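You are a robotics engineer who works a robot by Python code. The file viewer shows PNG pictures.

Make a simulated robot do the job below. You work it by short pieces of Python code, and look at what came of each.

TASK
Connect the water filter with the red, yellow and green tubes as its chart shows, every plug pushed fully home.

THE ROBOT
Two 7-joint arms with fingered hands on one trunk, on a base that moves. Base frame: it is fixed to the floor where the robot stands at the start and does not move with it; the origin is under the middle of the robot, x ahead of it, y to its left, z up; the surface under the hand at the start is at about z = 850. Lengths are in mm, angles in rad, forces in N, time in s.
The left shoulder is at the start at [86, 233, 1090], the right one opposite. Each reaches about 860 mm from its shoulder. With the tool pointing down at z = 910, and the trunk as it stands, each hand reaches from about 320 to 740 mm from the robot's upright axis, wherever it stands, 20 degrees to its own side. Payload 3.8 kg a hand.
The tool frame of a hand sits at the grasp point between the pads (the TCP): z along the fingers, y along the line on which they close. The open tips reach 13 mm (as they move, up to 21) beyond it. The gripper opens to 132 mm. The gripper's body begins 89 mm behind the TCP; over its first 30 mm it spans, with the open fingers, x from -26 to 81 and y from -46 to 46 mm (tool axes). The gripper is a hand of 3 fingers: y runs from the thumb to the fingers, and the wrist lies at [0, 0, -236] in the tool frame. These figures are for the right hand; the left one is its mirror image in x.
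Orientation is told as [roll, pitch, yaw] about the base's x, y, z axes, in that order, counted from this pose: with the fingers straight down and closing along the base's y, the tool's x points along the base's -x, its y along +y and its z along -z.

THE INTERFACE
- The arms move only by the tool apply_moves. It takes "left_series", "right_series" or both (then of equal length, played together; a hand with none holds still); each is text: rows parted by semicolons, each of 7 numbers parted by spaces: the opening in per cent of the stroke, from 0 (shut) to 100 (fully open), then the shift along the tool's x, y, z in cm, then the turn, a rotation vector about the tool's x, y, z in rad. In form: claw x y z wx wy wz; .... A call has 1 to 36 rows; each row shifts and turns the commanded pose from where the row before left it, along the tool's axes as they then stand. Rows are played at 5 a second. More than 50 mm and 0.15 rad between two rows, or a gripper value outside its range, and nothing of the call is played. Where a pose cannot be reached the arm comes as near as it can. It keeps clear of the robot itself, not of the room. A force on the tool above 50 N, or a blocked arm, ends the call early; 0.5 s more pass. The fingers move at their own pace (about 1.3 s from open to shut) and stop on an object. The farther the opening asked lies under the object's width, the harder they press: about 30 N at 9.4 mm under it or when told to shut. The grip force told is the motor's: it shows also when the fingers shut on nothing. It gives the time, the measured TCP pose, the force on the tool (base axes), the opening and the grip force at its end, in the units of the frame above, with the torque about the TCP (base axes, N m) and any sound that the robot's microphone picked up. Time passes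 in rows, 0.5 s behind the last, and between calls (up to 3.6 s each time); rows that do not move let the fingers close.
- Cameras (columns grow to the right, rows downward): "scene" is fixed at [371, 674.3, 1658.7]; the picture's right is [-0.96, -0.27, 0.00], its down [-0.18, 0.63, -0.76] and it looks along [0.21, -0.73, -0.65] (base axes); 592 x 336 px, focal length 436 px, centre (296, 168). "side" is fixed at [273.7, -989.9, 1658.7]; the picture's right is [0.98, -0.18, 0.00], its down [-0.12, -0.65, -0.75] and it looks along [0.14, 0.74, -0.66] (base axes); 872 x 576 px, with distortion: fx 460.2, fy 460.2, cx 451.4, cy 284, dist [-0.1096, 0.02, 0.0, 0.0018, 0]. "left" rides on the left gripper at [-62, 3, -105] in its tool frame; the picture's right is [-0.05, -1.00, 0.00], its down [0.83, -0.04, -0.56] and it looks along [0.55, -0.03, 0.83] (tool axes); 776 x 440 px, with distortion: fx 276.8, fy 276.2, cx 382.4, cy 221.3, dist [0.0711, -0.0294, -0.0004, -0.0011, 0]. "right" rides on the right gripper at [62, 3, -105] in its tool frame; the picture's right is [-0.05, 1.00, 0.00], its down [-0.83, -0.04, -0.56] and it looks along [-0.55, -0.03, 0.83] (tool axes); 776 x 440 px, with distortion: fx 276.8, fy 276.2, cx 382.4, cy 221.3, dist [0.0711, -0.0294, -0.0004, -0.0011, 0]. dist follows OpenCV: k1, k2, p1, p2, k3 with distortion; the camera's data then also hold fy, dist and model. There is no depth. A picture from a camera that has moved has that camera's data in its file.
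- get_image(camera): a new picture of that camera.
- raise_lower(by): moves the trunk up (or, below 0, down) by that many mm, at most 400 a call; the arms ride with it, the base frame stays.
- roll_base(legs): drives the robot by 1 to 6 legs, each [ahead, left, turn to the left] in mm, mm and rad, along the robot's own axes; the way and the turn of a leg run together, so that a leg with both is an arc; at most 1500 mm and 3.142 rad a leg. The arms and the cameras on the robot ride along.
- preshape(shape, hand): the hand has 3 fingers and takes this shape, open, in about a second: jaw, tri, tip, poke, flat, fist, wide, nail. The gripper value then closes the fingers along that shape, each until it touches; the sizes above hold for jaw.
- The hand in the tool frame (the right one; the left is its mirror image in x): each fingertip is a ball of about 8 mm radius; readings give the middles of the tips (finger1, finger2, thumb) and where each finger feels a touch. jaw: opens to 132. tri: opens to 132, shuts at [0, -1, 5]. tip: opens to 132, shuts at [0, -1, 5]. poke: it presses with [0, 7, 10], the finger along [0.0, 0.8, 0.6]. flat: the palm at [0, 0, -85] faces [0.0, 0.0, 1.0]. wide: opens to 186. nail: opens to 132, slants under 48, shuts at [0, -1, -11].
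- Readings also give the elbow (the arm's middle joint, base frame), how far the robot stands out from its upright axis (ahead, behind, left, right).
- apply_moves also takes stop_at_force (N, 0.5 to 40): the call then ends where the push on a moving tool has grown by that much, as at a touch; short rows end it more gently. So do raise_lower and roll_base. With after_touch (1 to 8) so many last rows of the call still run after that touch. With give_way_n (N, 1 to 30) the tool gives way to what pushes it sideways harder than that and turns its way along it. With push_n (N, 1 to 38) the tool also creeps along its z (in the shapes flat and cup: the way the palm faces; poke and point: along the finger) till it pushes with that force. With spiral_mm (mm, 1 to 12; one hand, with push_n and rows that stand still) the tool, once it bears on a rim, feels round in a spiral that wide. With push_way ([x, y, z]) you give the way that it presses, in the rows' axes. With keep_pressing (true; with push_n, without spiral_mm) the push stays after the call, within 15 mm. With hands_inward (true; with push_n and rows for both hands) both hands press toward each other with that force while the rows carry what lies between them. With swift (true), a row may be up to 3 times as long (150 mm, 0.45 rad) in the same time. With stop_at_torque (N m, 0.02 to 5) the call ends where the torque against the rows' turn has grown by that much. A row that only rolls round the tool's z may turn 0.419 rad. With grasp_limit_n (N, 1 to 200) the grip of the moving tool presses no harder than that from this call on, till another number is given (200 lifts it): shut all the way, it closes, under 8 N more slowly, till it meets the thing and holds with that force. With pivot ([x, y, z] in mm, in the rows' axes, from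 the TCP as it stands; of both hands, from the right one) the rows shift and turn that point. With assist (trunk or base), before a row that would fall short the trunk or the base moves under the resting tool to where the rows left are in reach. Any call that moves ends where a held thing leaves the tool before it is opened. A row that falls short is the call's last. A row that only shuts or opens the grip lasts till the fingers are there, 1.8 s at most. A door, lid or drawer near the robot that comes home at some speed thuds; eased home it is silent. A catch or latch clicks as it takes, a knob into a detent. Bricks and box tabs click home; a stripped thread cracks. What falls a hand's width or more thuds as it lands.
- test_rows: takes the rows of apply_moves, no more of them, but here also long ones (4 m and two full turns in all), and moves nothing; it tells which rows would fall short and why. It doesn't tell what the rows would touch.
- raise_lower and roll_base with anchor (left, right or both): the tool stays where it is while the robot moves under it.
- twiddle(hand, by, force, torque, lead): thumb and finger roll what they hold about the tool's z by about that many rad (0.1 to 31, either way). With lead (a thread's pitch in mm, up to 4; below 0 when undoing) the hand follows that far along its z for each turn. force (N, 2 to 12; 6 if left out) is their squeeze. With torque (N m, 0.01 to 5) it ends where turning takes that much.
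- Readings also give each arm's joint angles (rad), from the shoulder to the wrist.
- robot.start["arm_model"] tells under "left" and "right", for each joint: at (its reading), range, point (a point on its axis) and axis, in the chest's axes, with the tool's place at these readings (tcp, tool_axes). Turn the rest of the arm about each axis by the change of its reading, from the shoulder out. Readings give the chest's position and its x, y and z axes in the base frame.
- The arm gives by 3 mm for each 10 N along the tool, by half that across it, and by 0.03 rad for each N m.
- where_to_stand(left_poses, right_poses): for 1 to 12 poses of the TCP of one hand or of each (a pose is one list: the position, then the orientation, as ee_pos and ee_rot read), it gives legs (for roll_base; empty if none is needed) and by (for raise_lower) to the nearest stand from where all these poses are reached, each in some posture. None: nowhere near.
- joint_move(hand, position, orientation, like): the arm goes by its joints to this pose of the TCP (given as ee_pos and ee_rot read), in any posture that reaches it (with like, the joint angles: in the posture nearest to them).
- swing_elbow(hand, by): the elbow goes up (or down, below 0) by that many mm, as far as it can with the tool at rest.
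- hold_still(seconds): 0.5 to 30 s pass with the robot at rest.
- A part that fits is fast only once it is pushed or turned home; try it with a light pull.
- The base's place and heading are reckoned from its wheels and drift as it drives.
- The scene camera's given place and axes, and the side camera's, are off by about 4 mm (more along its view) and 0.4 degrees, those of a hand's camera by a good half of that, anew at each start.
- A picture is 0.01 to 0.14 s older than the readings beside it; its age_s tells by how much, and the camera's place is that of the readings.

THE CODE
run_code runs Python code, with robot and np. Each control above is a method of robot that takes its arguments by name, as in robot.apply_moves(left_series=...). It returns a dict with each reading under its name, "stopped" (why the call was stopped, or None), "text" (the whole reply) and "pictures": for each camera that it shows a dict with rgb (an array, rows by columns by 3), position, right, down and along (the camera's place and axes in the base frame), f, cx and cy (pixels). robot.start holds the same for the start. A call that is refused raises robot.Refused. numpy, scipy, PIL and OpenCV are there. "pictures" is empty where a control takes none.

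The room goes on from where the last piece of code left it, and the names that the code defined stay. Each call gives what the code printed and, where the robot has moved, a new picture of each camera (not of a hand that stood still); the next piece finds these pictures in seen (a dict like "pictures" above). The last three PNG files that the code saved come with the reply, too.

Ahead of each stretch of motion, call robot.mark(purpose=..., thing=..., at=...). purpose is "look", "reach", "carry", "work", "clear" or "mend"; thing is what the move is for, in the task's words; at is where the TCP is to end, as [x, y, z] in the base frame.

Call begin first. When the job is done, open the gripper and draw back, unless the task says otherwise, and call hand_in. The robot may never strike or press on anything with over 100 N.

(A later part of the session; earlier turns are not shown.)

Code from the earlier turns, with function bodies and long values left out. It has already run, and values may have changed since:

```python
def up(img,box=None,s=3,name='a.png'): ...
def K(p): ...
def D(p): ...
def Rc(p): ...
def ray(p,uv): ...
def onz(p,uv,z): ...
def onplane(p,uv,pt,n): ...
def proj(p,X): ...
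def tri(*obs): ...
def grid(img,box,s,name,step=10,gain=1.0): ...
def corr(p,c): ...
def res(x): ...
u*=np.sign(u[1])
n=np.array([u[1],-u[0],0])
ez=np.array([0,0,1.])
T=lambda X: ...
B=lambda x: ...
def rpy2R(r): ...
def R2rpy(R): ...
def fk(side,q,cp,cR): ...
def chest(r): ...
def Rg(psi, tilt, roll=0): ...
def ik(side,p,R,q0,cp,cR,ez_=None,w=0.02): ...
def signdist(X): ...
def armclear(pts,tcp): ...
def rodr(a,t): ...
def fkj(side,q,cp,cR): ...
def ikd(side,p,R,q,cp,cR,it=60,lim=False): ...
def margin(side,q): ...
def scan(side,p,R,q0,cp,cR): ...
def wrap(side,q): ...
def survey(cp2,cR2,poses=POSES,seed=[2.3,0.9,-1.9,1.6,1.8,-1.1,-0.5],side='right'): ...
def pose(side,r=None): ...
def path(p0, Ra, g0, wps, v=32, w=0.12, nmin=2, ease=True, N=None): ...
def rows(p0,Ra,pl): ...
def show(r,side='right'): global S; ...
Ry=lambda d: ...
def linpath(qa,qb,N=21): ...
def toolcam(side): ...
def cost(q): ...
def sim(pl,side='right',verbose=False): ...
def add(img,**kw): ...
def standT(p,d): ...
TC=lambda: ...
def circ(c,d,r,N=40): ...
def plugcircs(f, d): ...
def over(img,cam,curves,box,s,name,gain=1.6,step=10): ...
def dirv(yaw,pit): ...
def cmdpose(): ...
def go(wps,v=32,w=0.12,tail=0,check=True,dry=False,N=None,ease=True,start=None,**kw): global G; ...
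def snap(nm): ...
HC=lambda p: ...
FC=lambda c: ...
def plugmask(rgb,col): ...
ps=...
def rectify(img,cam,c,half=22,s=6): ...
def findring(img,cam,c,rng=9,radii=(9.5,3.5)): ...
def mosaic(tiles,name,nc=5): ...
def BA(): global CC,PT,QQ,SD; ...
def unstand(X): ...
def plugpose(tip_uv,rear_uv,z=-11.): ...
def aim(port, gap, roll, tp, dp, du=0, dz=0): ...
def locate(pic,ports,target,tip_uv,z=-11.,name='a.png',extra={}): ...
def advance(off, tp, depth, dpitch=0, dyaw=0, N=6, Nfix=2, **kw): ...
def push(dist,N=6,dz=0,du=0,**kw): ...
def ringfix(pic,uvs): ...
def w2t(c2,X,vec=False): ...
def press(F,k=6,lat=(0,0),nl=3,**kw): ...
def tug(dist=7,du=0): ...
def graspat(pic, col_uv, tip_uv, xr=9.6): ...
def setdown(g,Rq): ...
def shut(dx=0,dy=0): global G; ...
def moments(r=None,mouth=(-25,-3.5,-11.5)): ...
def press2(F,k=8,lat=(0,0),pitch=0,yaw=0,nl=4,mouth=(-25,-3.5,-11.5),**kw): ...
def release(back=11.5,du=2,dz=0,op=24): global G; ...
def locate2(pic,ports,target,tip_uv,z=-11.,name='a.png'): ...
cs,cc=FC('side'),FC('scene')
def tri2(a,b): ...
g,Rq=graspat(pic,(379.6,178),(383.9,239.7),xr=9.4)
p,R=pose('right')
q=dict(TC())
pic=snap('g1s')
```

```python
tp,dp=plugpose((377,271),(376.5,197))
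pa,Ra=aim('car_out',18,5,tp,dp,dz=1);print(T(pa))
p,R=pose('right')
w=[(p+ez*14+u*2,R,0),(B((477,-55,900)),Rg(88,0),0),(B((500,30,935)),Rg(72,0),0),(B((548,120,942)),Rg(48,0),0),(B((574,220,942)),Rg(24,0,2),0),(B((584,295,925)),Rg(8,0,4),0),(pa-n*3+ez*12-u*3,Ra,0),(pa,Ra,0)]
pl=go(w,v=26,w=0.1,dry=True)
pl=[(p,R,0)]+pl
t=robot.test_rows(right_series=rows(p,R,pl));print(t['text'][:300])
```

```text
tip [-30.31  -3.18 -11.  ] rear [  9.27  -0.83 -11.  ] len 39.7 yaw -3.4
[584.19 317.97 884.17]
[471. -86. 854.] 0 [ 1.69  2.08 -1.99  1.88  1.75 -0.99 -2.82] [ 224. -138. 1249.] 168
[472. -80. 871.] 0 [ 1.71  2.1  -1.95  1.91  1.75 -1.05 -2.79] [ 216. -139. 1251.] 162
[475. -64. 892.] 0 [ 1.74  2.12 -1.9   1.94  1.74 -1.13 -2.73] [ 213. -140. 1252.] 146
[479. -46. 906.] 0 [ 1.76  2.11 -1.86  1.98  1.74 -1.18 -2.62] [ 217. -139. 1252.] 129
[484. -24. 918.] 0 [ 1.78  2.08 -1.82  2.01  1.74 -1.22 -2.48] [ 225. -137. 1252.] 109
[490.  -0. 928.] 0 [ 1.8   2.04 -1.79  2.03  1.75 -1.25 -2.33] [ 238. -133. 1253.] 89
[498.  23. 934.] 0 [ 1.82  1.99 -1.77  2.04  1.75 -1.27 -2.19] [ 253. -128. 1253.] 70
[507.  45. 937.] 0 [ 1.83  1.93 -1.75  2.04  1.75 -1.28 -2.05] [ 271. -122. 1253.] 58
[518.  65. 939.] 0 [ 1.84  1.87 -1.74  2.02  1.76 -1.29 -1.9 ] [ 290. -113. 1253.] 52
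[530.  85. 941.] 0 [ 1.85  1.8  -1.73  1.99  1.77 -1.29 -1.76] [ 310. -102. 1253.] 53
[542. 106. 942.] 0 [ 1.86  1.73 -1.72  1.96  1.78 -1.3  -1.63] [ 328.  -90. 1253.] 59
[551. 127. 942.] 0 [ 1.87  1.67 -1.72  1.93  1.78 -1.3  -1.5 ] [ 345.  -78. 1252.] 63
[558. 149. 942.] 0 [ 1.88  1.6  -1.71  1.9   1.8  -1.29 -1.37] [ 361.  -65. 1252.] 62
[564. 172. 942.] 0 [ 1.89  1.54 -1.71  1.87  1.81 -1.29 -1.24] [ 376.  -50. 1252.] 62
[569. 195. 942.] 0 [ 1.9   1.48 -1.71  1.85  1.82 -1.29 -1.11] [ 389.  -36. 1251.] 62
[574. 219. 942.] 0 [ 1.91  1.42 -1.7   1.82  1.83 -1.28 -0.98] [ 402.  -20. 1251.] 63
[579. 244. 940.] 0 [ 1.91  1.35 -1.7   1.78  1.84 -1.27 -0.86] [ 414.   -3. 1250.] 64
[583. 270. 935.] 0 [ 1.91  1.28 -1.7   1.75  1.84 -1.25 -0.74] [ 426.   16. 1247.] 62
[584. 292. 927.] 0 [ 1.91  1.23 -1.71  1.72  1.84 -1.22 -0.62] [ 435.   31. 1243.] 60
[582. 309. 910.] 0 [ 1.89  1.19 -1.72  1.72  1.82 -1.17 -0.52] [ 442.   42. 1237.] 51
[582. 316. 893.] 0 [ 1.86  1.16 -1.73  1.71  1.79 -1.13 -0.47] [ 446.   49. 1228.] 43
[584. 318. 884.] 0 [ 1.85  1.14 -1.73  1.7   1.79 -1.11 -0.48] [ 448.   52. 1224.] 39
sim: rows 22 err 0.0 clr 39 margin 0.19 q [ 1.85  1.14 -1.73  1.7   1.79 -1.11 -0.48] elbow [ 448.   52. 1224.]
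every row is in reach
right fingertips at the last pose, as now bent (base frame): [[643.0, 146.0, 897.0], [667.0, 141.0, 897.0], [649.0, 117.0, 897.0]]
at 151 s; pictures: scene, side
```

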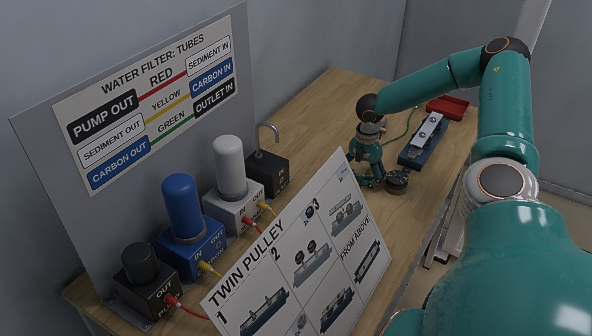

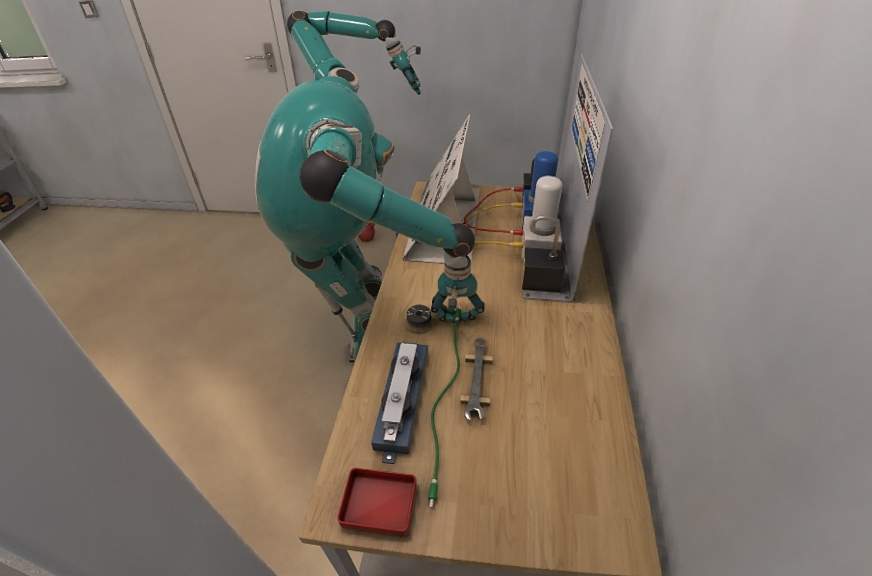

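```python
robot.mark(purpose='carry',thing='green tube plug to carbon filter OUT',at=[float(x) for x in pa])
r=robot.apply_moves(right_series=rows(p,R,pl),grasp_limit_n=12);show(r)
pic=snap('g1a');grid(pic['rgb'],(330,160,430,330),6,'a.png',gain=1.5)
```

```text
t 156.5 stopped None | T [585.5 318.4 884. ] psi 3.1 tilt 0.3 F [ 0.1 -0.5  0.4] tq [0.01, 0.01, 0.04] w 7.8 ff 8.3
 q [1.841, 1.131, -1.738, 1.681, 1.794, -1.107, -0.482] elbow [ 447.   55. 1227.] clr [ 68.  41. 100.] chest [148.1, 349.5, 1156.5] base [140.2, 353.5, -0.011]
 > right_fingertips: [[12.1, 9.5, -11.1], [-12.6, 11.2, -11.1], [-0.1, -14.9, -11.9]]
 > right_touch: [[7.8, 4.8, -11.0], [-10.7, 5.8, -10.6], [0.7, -8.1, -9.0]]
 > right joints allow a turn about the tool's z of: [3.84, -2.443]
at 157 s; pictures: scene, right, side, a.png
```

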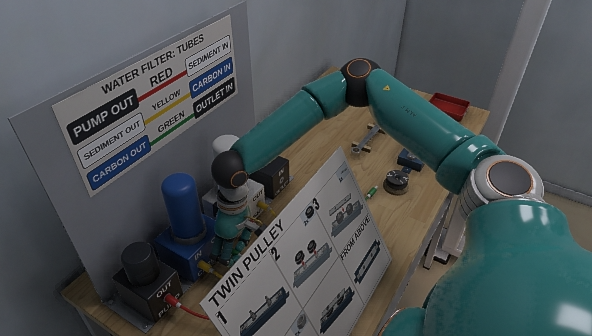

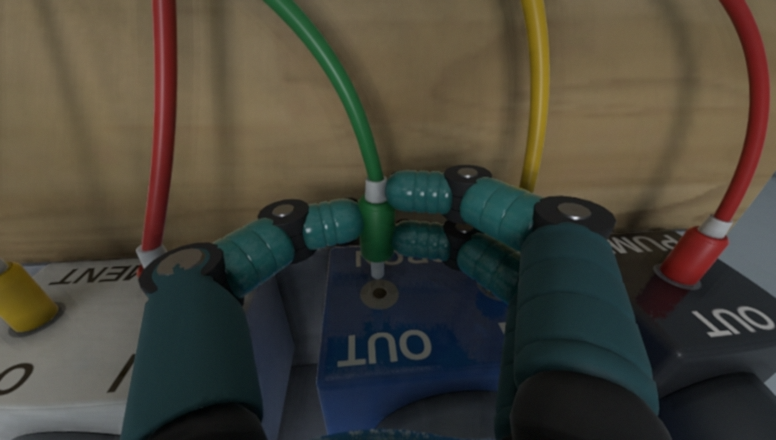

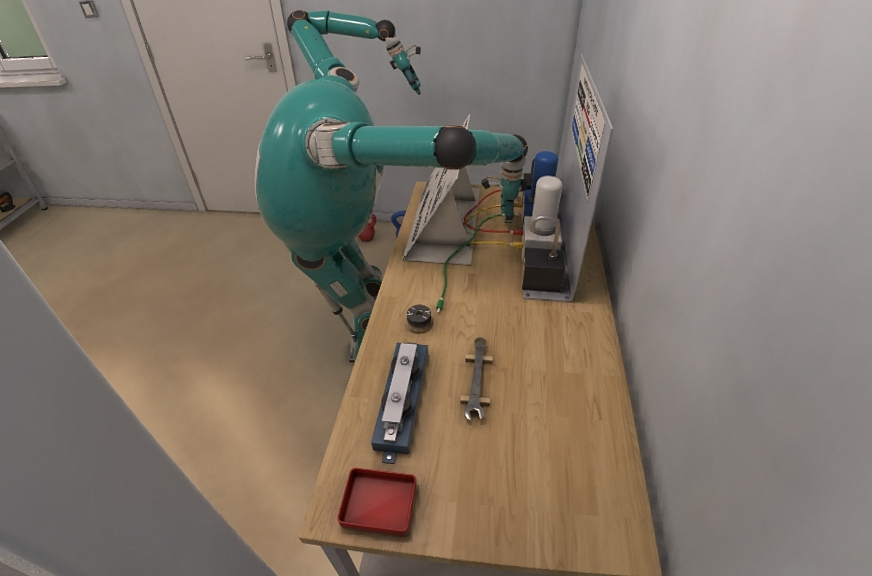

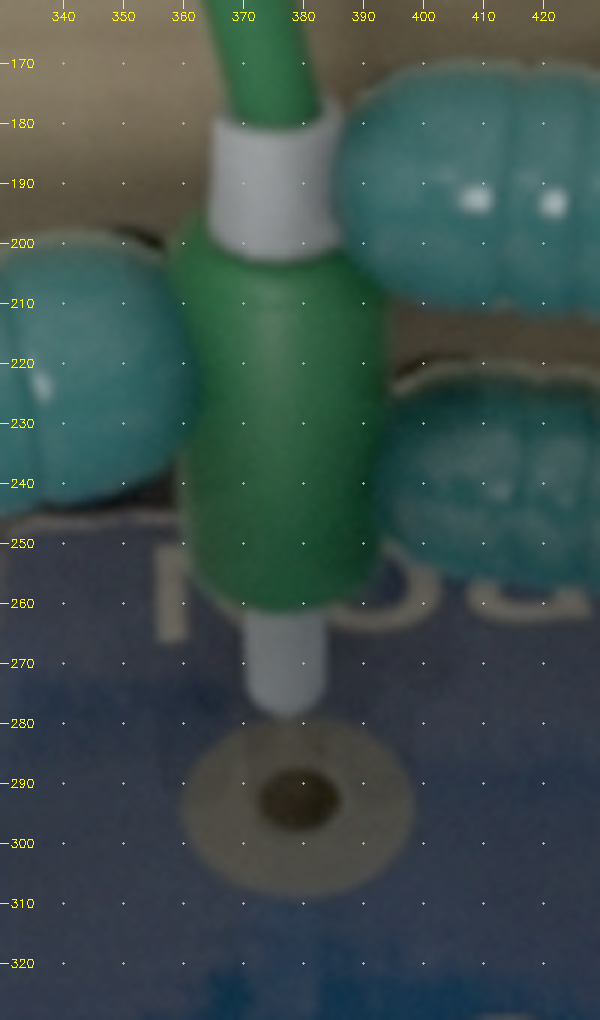

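```python
tp,dp=plugpose((377.1,272.2),(375.6,198.5))
off,tp=locate2(pic,['sed_out*','car_out','pump_out*'],'car_out',(377.1,272.2),z=-11)
print('plug dir',T(pose('right')[1]@dp)*57.3)
```

```text
tip [-31.09  -3.18 -11.  ] rear [  8.63  -1.23 -11.  ] len 39.8 yaw -2.8
sed_out* [ 36.53 318.35] [-0.   -2.53  0.12] 0.8 2.9
car_out [379.31 293.03] [-0.    0.52  0.94] 2.06 2.0
pump_out* [676.81 275.75] [0.   0.95 1.85] 0.83 3.1
res [ 0.3  0.2 -0.1 -0.  -0.1 -0.3] shift [ 1.34 -0.92 -2.  ] yaw 4.561541255194765
port minus tip (n,u,z) [15.07  1.08 -0.62] normal in tool [-57.2   -3.46   0.  ]
plug dir [57.3   0.32  0.04]
at 157 s; pictures: a.png
```

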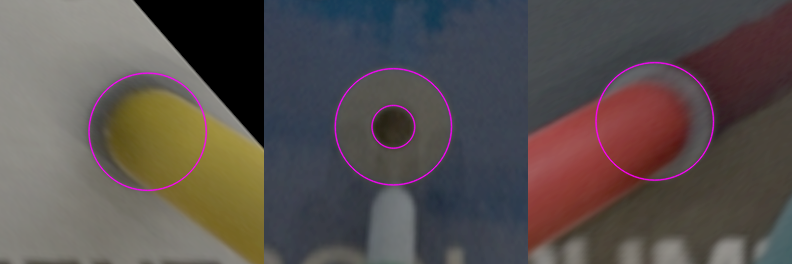

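```python
robot.mark(purpose='work',thing='green tube plug into carbon filter OUT',at=[float(x) for x in pose('right')[0]+n*27])
r=advance(off+[0,0,0.6],tp,4,dpitch=0,dyaw=-0.5,N=5,Nfix=2,stop_at_force=3)
pic=snap('g1b');grid(pic['rgb'],(330,160,430,330),6,'a.png',gain=1.5)
```

```text
sim: rows 7 err 0.0 clr 41 margin 0.83 q [ 1.83  1.09 -1.73  1.59  1.82 -1.12 -0.53] elbow [ 452.   63. 1222.]
t 158.7 stopped stopped in row 7 (right hand): the force on the tool changed by as much as was asked; the commanded pose now lies on the row's line, as far along as the tool got | T [603.5 318.9 884.5] psi 2.7 tilt 0.3 F [ 0.5 -0.4 -0.2] tq [-0.03, 0.01, 0.05] w 7.3 ff 11.1
 q [1.829, 1.107, -1.723, 1.604, 1.812, -1.124, -0.525] elbow [ 448.   60. 1221.] clr [ 61.  42. 116.] chest [148.0, 349.6, 1156.5] base [140.2, 353.5, -0.011]
 > right_fingertips: [[12.1, 9.5, -11.1], [-12.1, 11.4, -11.5], [0.0, -14.3, -11.6]]
 > right_touch: [[8.3, 4.1, -11.3], [-11.2, 4.5, -10.9], [-0.5, -7.4, -10.6]]
 > right joints allow a turn about the tool's z of: [3.84, -2.443]
 > stopped in row 7 (right hand): the force on the tool changed by as much as was asked; the commanded pose now lies on the row's line, as far along as the tool got
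moved [17.92  0.54  0.5 ]
at 159 s; pictures: scene, right, side, a.png
```

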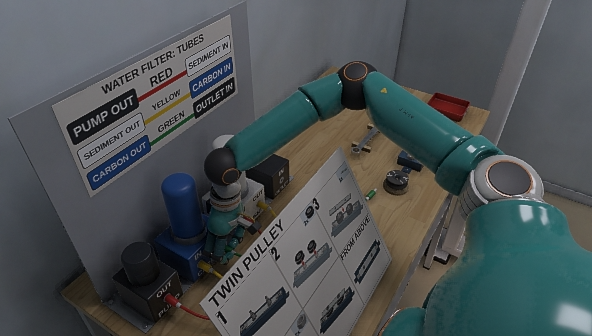

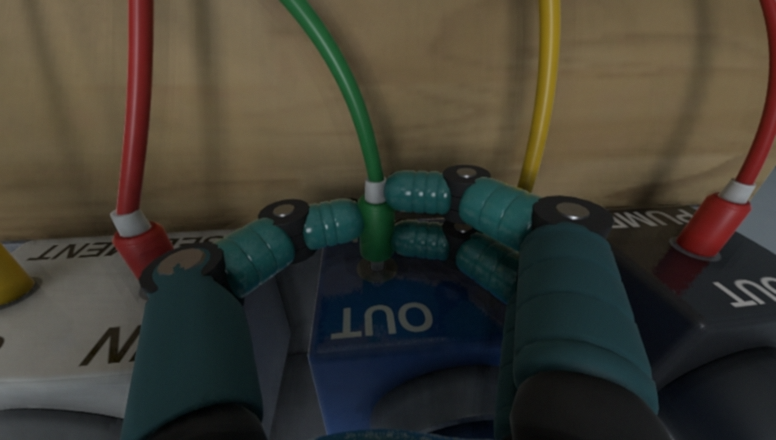

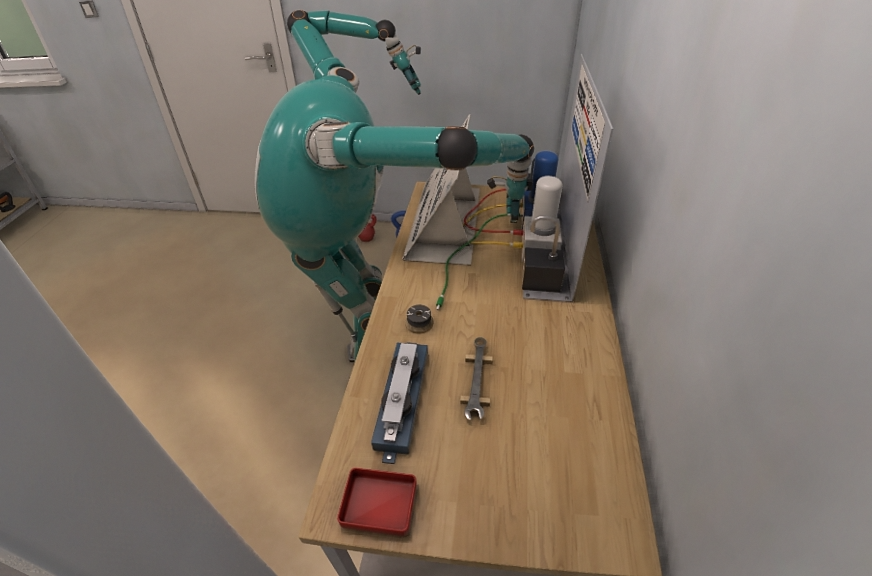

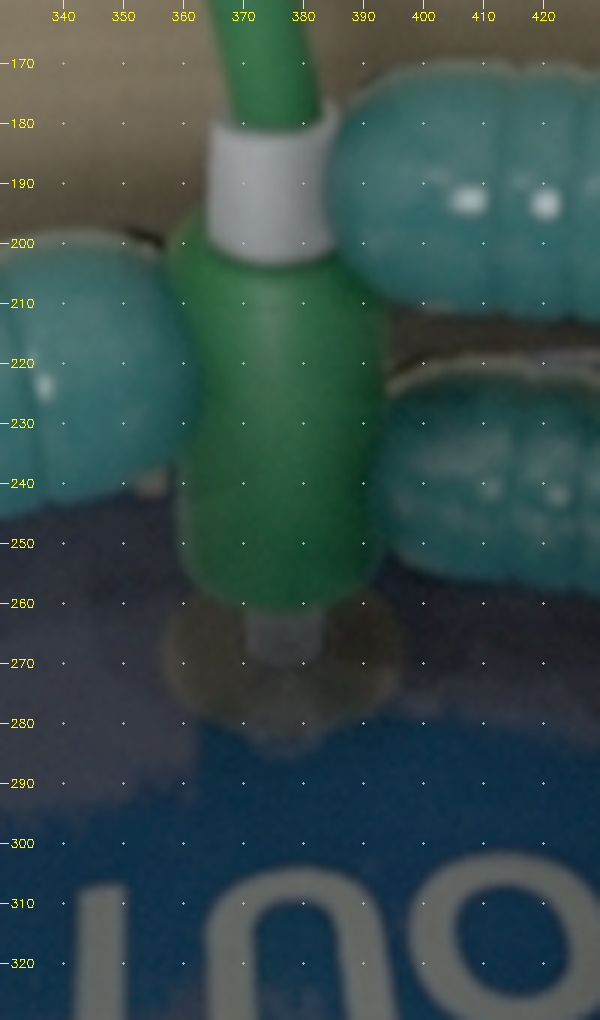

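```python
r=press(21,10,lat=(-1.8,0.5),nl=5,grasp_limit_n=18)
pic=snap('g1p');grid(pic['rgb'],(330,160,430,330),6,'a.png',gain=1.6)
```

```text
t 160.9 stopped None | T [613.6 318.1 884.3] psi 3.0 tilt -0.1 F [-20.1  -1.    3.1] tq [-0.07, -0.22, 0.0] w 6.5 ff 17.9
 q [1.813, 1.08, -1.709, 1.532, 1.833, -1.147, -0.581] elbow [ 454.   67. 1213.] clr [ 54.  41. 129.] chest [146.9, 351.4, 1156.2] base [140.1, 353.6, -0.011]
 > right_fingertips: [[12.1, 9.5, -11.1], [-12.1, 11.0, -10.8], [0.0, -14.3, -11.6]]
 > right_touch: [[9.1, 5.8, -10.6], [-12.1, 5.4, -10.0], [-0.5, -7.7, -10.9]]
 > right joints allow a turn about the tool's z of: [3.84, -2.443]
 > heard: snap
moved [10.1 -0.9 -0.2]
at 161 s; pictures: scene, right, side, a.png
```

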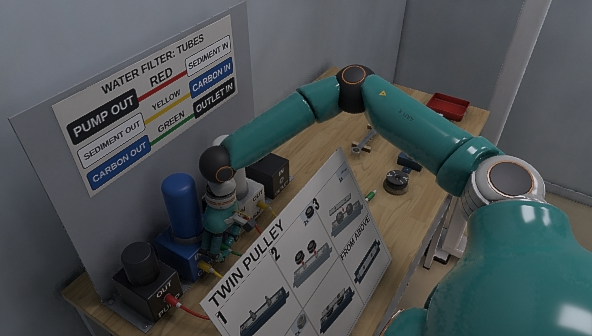

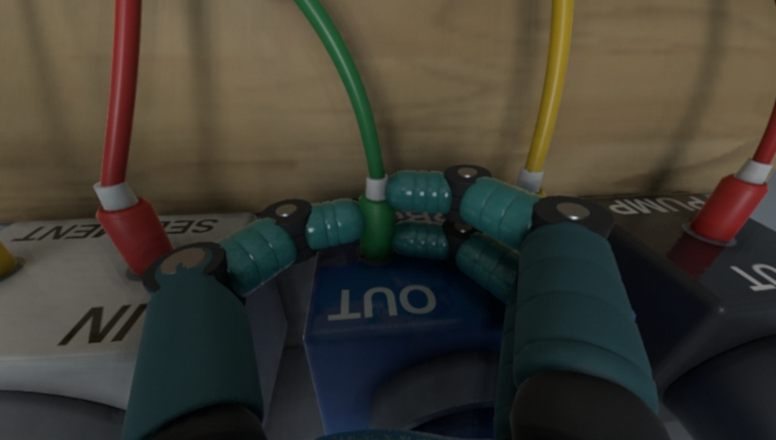

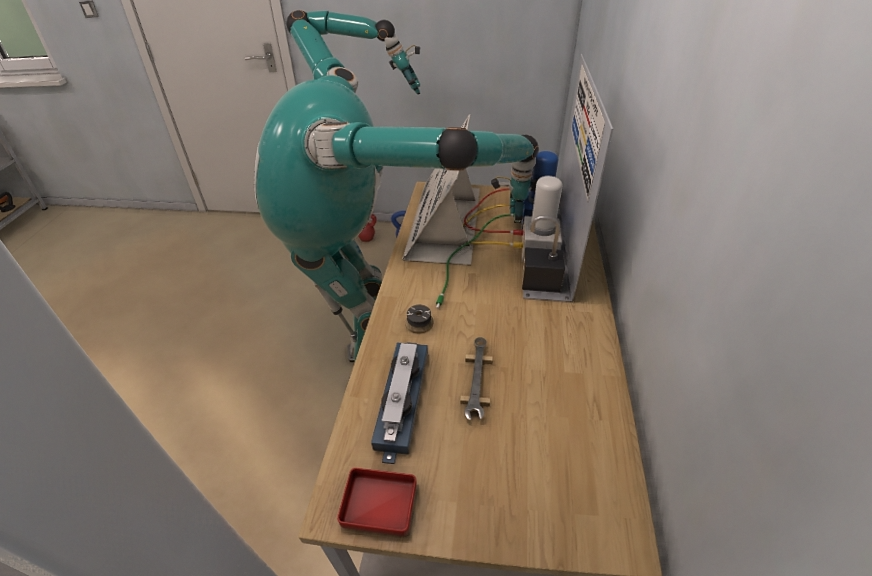

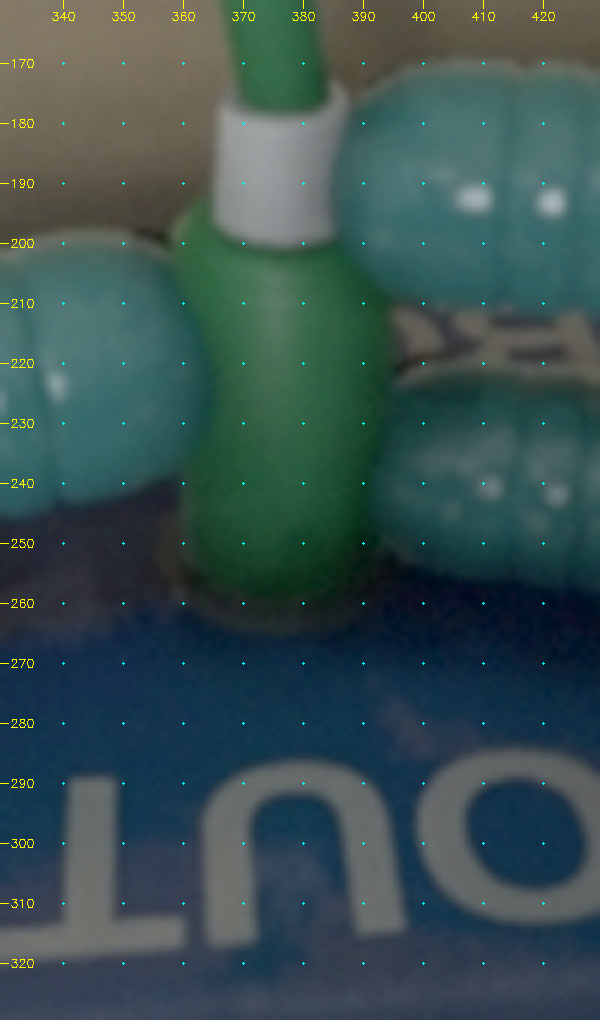

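```python
robot.mark(purpose='clear',thing='green tube plug',at=[float(x) for x in pose('right')[0]-n*12+ez*45])
r=release(11.5,2,0,op=18.5)
ps=r['pictures']['side'] if 'side' in r['pictures'] else robot.get_image('side')['pictures']['side']
pc=r['pictures']['scene'] if 'scene' in r['pictures'] else robot.get_image('scene')['pictures']['scene']
grid(ps['rgb'],(400,200,530,340),7,'a.png')
grid(pc['rgb'],(345,160,420,215),12,'b.png')
```

```text
t 162.6 stopped None | T [611.9 320.7 883.7] psi 2.7 tilt 0.3 F [-0.6  0.2  0.4] tq [-0.02, 0.03, -0.03] w 24.8 ff 0.0
 q [1.815, 1.091, -1.705, 1.56, 1.817, -1.14, -0.553] elbow [ 453.   64. 1218.] clr [ 55.  41. 126.] chest [149.4, 351.2, 1155.9] base [140.1, 353.6, -0.011]
 > right_fingertips: [[12.2, 21.1, -10.8], [-11.1, 20.3, -10.7], [0.3, -21.3, -12.9]]
 > right joints allow a turn about the tool's z of: [3.84, -2.443]
Traceback (most recent call last):
  File "code107", line 3, in <module>
    ps=r['pictures']['side'] if 'side' in r['pictures'] else robot.get_image('side')['pictures']['side']
                                                             ~~~~~~~~~~~~~~~^^^^^^^^
TypeError: Robot.__getattr__.<locals>.call() takes 0 positional arguments but 1 was given
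at 163 s; pictures: scene, right, side
```

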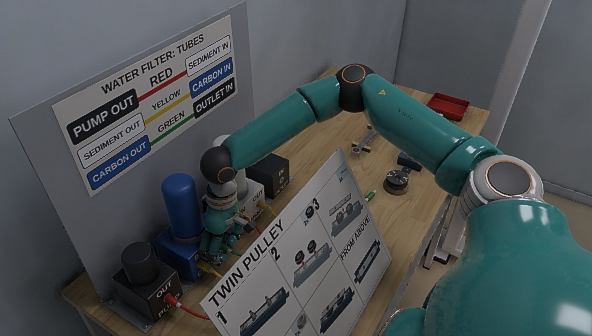

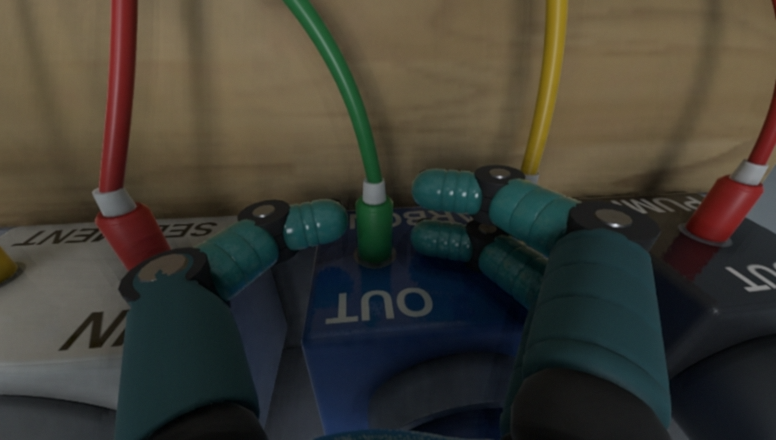

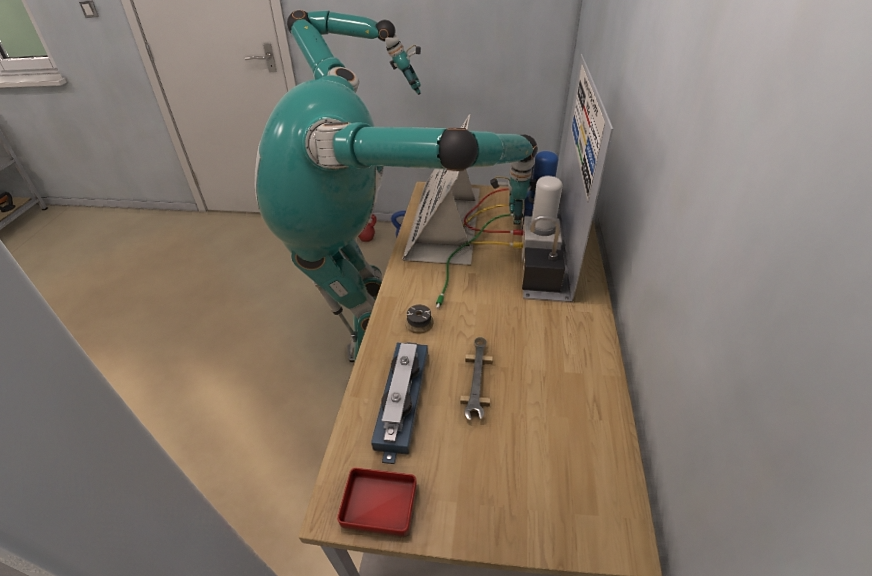

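```python
grid(seen['side']['rgb'],(400,200,530,340),7,'a.png')
grid(seen['scene']['rgb'],(345,160,420,215),12,'b.png')
grid(seen['side']['rgb'],(420,275,465,320),18,'c.png')
```

```text
at 163 s; pictures: a.png, b.png, c.png
```

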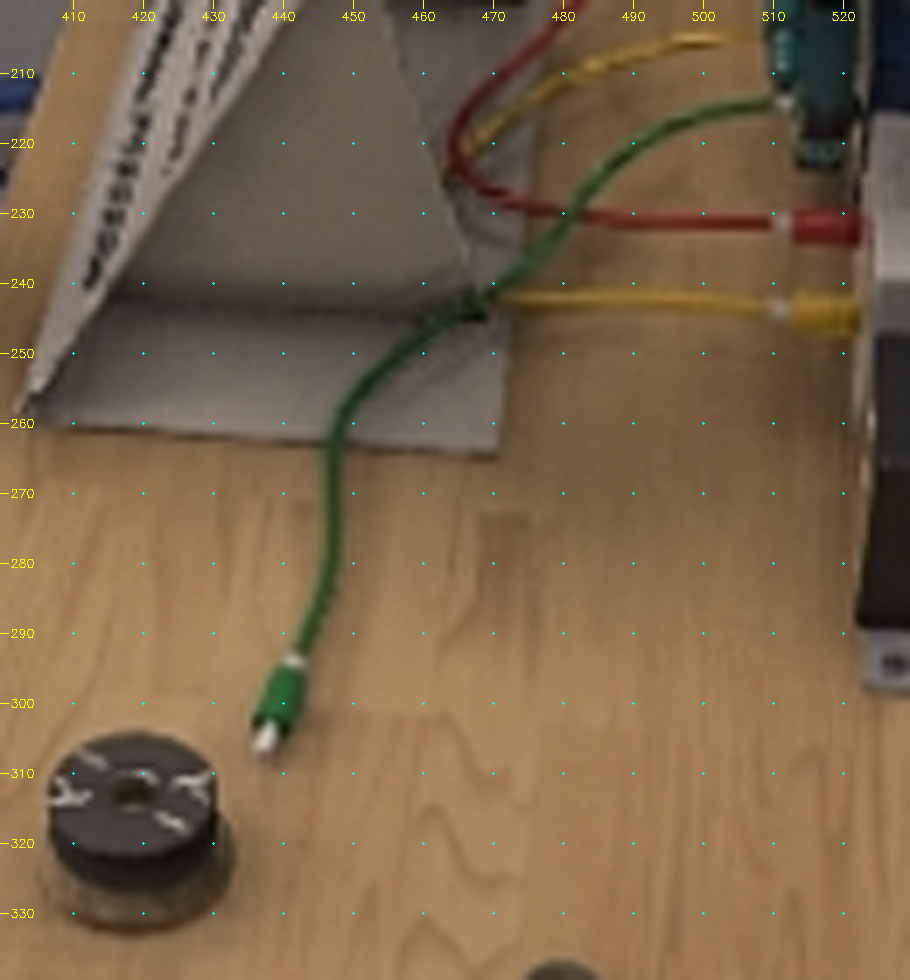

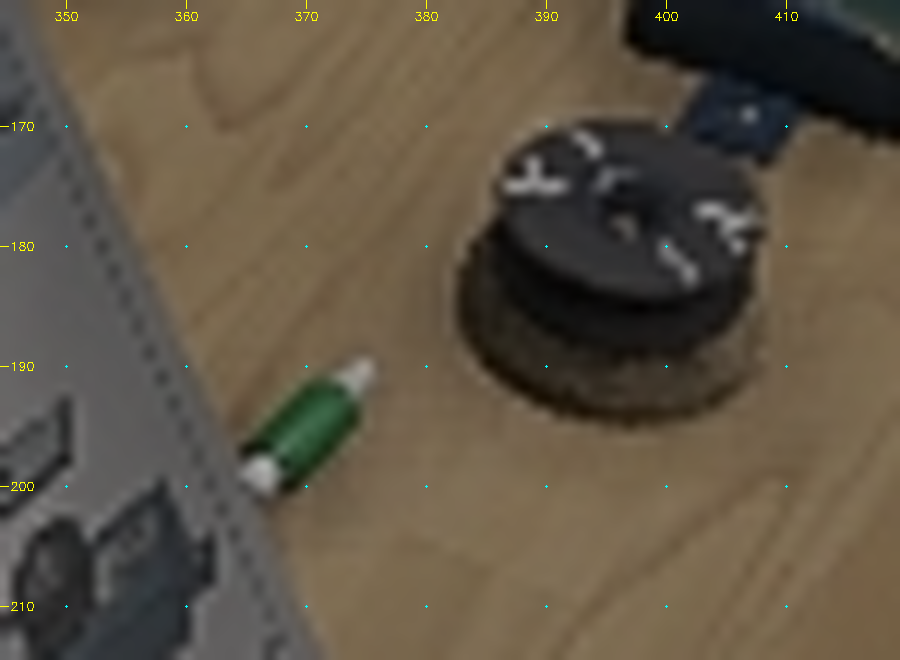

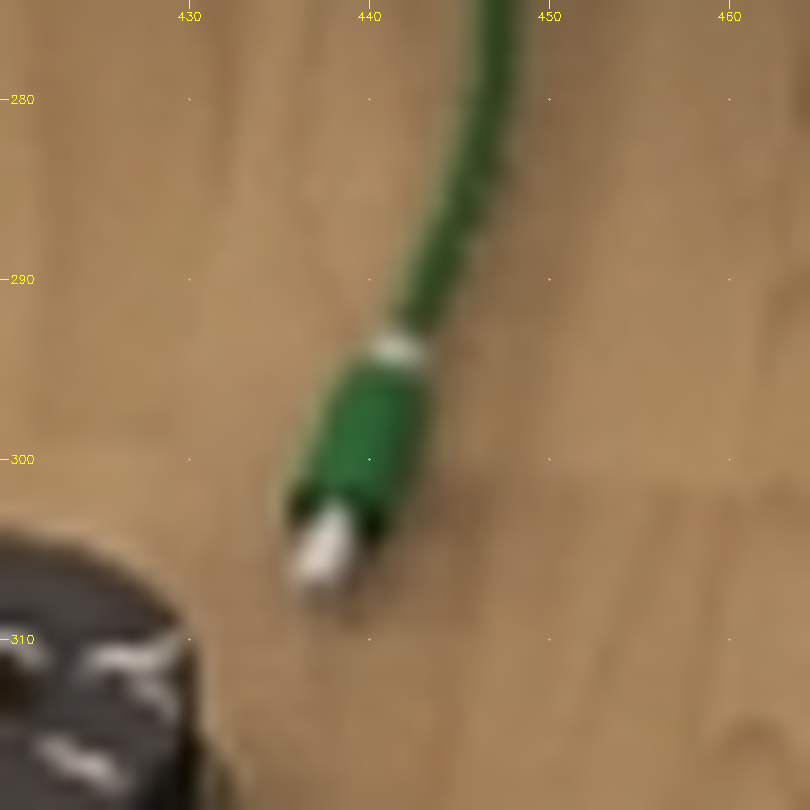

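```python
print('collar',tri2((441.5,294.2),(366.3,198.5)))
print('tip',tri2((437.1,305.8),(374.3,190.6)))
print(T(onz(cs,(441.5,294.2),860)),T(onz(cs,(437.1,305.8),857.5)),T(onz(cc,(366.3,198.5),860)),T(onz(cc,(374.3,190.6),857.5)))
for uv,z in [((444.5,287),855),((447.2,277),855),((447.3,266),857),((449.5,257),862),((457,248.5),868),((467,243),880),((476,235),890),((482,228),897),((490,220),897),((500,215.5),895),((511,214),894)]: print(T(onz(cs,uv,z)).round())
print('sign base',T(onz(cs,(402,260),853)).round(),T(onz(cs,(470.5,264),853)).round(),'rib',T(onz(cs,(469,245),853)).round(),T(onz(cs,(415,242),853)).round())
```

```text
collar (array([428.88, -19.65, 860.26]), array([-0.4 ,  0.06]), array([-0.39, -0.12]))
tip (array([423.81, -60.34, 857.86]), array([-0.09,  0.01]), array([-0.08, -0.02]))
[429.81 -19.02 860.  ] [423.96 -59.9  857.5 ] [427.94 -20.05 860.  ] [423.71 -60.74 857.5 ]
[433.  15. 855.]
[436.  56. 855.]
[431.  99. 857.]
[433. 134. 862.]
[450. 167. 868.]
[477. 180. 880.]
[501. 208. 890.]
[516. 235. 897.]
[537. 280. 897.]
[566. 311. 895.]
[599. 325. 894.]
sign base [300. 117. 853.] [493. 120. 853.] rib [482. 208. 853.] [322. 205. 853.]
at 163 s; pictures: none, as the robot has not moved
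```

```python
grid(seen['side']['rgb'],(480,130,580,300),6,'a.png')
grid(seen['scene']['rgb'],(240,110,300,200),11,'b.png')
```

```text
at 163 s; pictures: a.png, b.png
```

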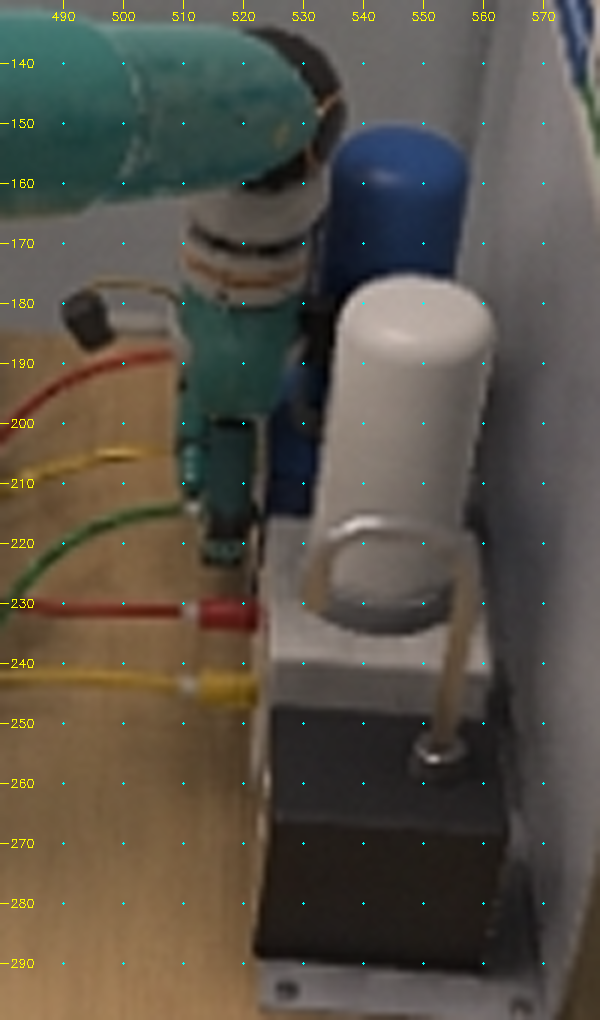

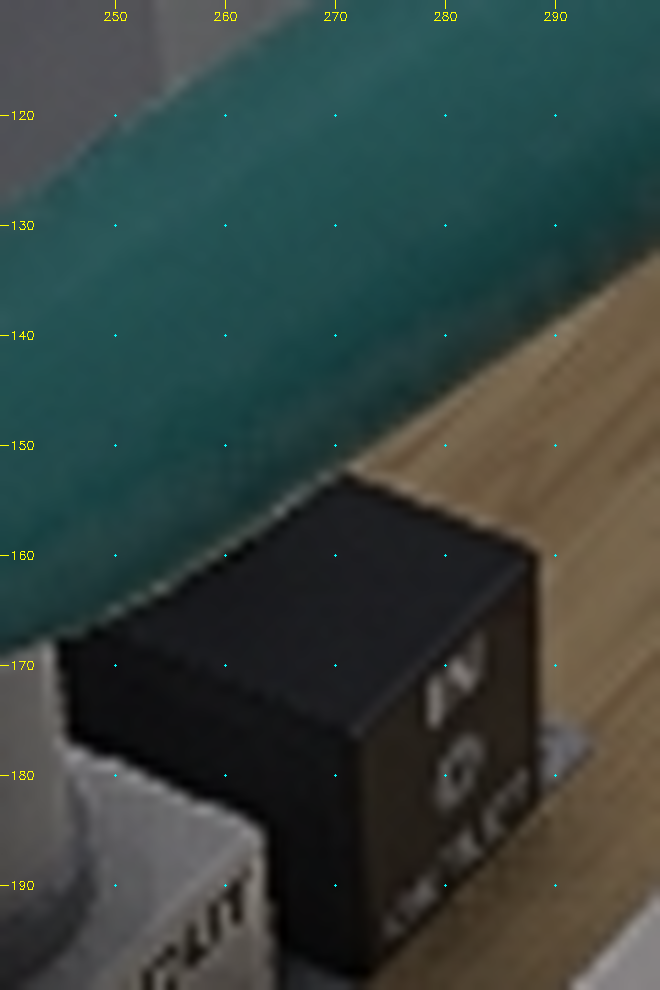

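```python
for uv in [(530,231),(533,231),(531.5,225),(535,219),(543,215.5),(557,221),(552.7,255)]:
    print(uv,T(onplane(cs,uv,B((0,67.5,0)),u)).round())
p,R=pose('right')
for uv in [(511,163),(534,162),(510,176),(531,176),(508.5,182),(531,182),(537,148),(511,192),(527.5,192)]:
    X=onplane(cs,uv,p,R[:,1]);print(uv,(R.T@(X-p)).round())
g2=B((427.2,-33,875))+ (-1.7*n+1.5*u)
w=[(p-n*7+ez*16,R,18.5),(B((588,300,945)),Rg(0,0,3),18.5),(B((572,200,960)),Rg(-15,0),18.5),(B((540,90,960)),Rg(-42,0),18.5),(B((475,5,945)),Rg(-74,0),18.5),(g2+ez*30+u*5+n*5,Rg(-94,0),18.5),(g2,Rg(-97,0),18.5)]
pl=go(w,dry=True)
t=robot.test_rows(right_series=rows(p,R,pl));print(t['text'][:300])
# camera and knuckle clearance
for a,b,c in pl:
    cam=a+b@np.array([70,3,-105.]);print(T(cam).round(),round(signdist(cam)),T(a+b@np.array([0,-62,-52.])).round(),T(a+b@np.array([0,62,-52.])).round())
```

```text
(530, 231) [ 639.   68. 1013.]
(533, 231) [ 646.   68. 1013.]
(531.5, 225) [ 641.   67. 1031.]
(535, 219) [ 647.   68. 1049.]
(543, 215.5) [ 665.   67. 1060.]
(557, 221) [ 700.   68. 1047.]
(552.7, 255) [704.  68. 944.]
(511, 163) [  27.    0. -192.]
(534, 162) [ -36.   -0. -197.]
(510, 176) [  27.   -0. -149.]
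(531, 176) [ -32.   -0. -152.]
(508.5, 182) [  29.    0. -129.]
(531, 182) [ -34.    0. -132.]
(537, 148) [ -39.   -0. -241.]
(511, 192) [ 20.  -0. -95.]
(527.5, 192) [-28.  -0. -97.]
[607. 321. 894.] 0 [ 1.83  1.1  -1.7   1.58  1.82 -1.15 -0.54] [ 452.   62. 1223.] 45
[599. 317. 917.] 0 [ 1.87  1.14 -1.7   1.63  1.83 -1.19 -0.5 ] [ 446.   55. 1236.] 57
[589. 302. 943.] 0 [ 1.92  1.19 -1.69  1.69  1.85 -1.25 -0.46] [ 437.   42. 1251.] 71
[582. 280. 952.] 0 [ 1.94  1.26 -1.71  1.74  1.85 -1.27 -0.4 ] [ 427.   25. 1258.] 74
[578. 247. 957.] 0 [ 1.95  1.34 -1.72  1.79  1.84 -1.29 -0.36] [ 413.    2. 1262.] 76
[574. 212. 960.] 0 [ 1.96  1.43 -1.74  1.82  1.83 -1.31 -0.33] [ 397.  -20. 1264.] 76
[568. 182. 960.] 0 [ 1.96  1.51 -1.75  1.85  1.82 -1.31 -0.27] [ 380.  -40. 1265.] 75
[561. 153. 960.] 0 [ 1.95  1.59 -1.77  1.88  1.82 -1.32 -0.21] [ 362.  -59. 1264.] 75
[554. 124. 960.] 0 [ 1.95  1.67 -1.78  1.91  1.81 -1.32 -0.14] [ 342.  -76. 1264.] 70
[544.  99. 960.] 0 [ 1.95  1.74 -1.79  1.93  1.8  -1.32 -0.08] [ 323.  -91. 1263.] 63
[533.  77. 960.] 0 [ 1.95  1.81 -1.8   1.96  1.79 -1.33 -0.  ] [ 304. -103. 1261.] 59
[520.  57. 958.] 0 [ 1.94  1.88 -1.81  1.99  1.78 -1.33  0.08] [ 284. -114. 1259.] 59
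[507.  38. 955.] 0 [ 1.93  1.95 -1.82  2.02  1.77 -1.33  0.16] [ 264. -124. 1257.] 63
[492.  21. 951.] 0 [ 1.92  2.02 -1.83  2.05  1.76 -1.32  0.24] [ 244. -131. 1255.] 70
[477.   7. 946.] 0 [ 1.91  2.08 -1.84  2.08  1.74 -1.31  0.32] [ 225. -137. 1253.] 78
[461.  -6. 938.] 0 [ 1.89  2.14 -1.86  2.12  1.72 -1.3   0.41] [ 206. -142. 1251.] 88
[444. -17. 925.] 0 [ 1.87  2.19 -1.89  2.15  1.69 -1.26  0.51] [ 188. -145. 1250.] 98
[431. -26. 907.] 0 [ 1.83  2.22 -1.93  2.17  1.66 -1.2   0.61] [ 179. -146. 1249.] 107
[427. -30. 887.] 0 [ 1.81  2.21 -1.98  2.17  1.62 -1.13  0.65] [ 182. -146. 1250.] 111
[425. -32. 875.] 0 [ 1.79  2.19 -2.02  2.16  1.6  -1.08  0.68] [ 186. -145. 1250.] 112
sim: rows 20 err 0.0 clr 45 margin 0.34 q [ 1.79  2.19 -2.02  2.16  1.6  -1.08  0.68] elbow [ 186. -145. 1250.]
every row is in reach
right fingertips at the last pose, as now bent (base frame): [[421.0, -152.0, 887.0], [410.0, -173.0, 887.0], [377.0, -145.0, 888.0]]
[537. 311. 998.] 137 [610. 255. 940.] [604. 378. 951.]
[ 529.  309. 1022.] 118 [601. 251. 964.] [597. 374. 973.]
[ 519.  299. 1048.] 97 [589. 237. 992.] [589. 361. 999.]
[ 512.  284. 1057.] 87 [ 578.  216. 1001.] [ 586.  340. 1006.]
[ 509.  258. 1062.] 81 [ 569.  185. 1008.] [ 587.  307. 1010.]
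[ 507.  230. 1065.] 78 [ 560.  152. 1011.] [ 588.  272. 1012.]
[ 503.  208. 1065.] 75 [ 548.  124. 1012.] [ 588.  241. 1012.]
[ 500.  186. 1065.] 72 [ 534.   97. 1012.] [ 588.  209. 1012.]
[ 496.  165. 1065.] 69 [ 520.   72. 1012.] [ 587.  177. 1012.]
[ 492.  146. 1065.] 65 [ 505.   51. 1012.] [ 584.  147. 1012.]
[ 487.  130. 1065.] 61 [ 488.   34. 1012.] [ 578.  120. 1012.]
[ 480.  115. 1063.] 56 [ 471.   20. 1010.] [ 570.   95. 1010.]
[ 474.  100. 1060.] 54 [ 453.    7. 1007.] [ 560.   70. 1007.]
[ 467.   87. 1056.] 57 [ 435.   -4. 1003.] [ 549.   46. 1003.]
[ 460.   75. 1051.] 61 [418. -11. 998.] [537.  25. 998.]
[ 451.   64. 1043.] 67 [400. -17. 990.] [522.   5. 990.]
[ 443.   53. 1030.] 76 [382. -21. 977.] [506. -13. 977.]
[ 438.   44. 1012.] 86 [370. -22. 959.] [493. -29. 959.]
[437.  39. 992.] 94 [365. -24. 939.] [488. -36. 939.]
[437.  38. 980.] 99 [364. -24. 927.] [487. -39. 927.]
at 163 s; pictures: scene, side
```

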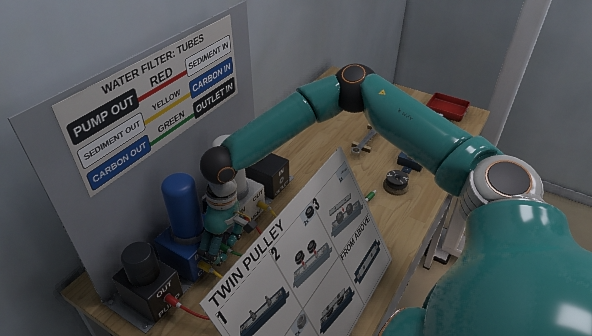

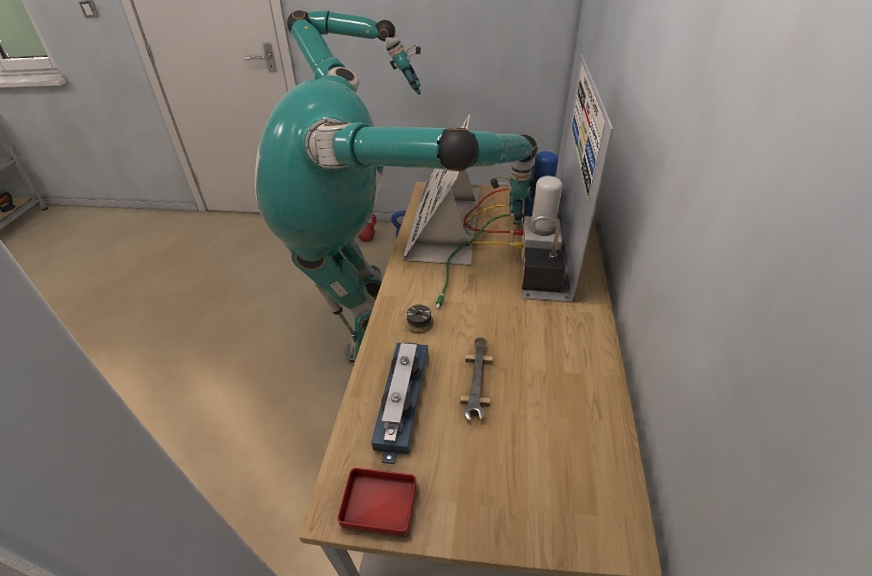

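```python
p,R=pose('right')
g2=B((425.5,-32.5,875))
w=[(p-n*7+ez*16,R,18.5),(B((588,300,942)),Rg(0,0,3),18.5),(B((574,200,950)),Rg(-15,0),18.5),(B((542,90,950)),Rg(-42,0),18.5),(B((477,5,938)),Rg(-74,0),18.5),(g2+ez*28+u*5+n*5,Rg(-94,0),18.5),(g2,Rg(-97,0),18.5)]
robot.mark(purpose='reach',thing='green tube, second plug',at=[float(x) for x in g2-ez*28])
r=go(w)
pic=snap('g2h');grid(pic['rgb'],(330,125,440,255),7,'a.png',gain=1.3)
```

```text
sim: rows 20 err 0.0 clr 45 margin 0.34 q [ 1.78  2.19 -2.01  2.16  1.61 -1.08  0.67] elbow [ 186. -145. 1251.]
t 167.1 stopped None | T [423.9 -33.6 877. ] psi -97.1 tilt 0.1 F [ 0.5 -0.6  0.3] tq [0.02, 0.01, 0.0] w 24.8 ff 0.0
 q [1.766, 2.197, -1.986, 2.166, 1.614, -1.082, 0.672] elbow [ 188. -144. 1252.] clr [229. 114. 114.] chest [149.5, 351.2, 1155.7] base [140.1, 353.5, -0.011]
 > right_fingertips: [[11.8, 19.9, -10.9], [-11.1, 20.3, -10.7], [-0.1, -20.5, -12.9]]
 > right joints allow a turn about the tool's z of: [2.269, -3.665]
at 167 s; pictures: scene, right, side, a.png
```

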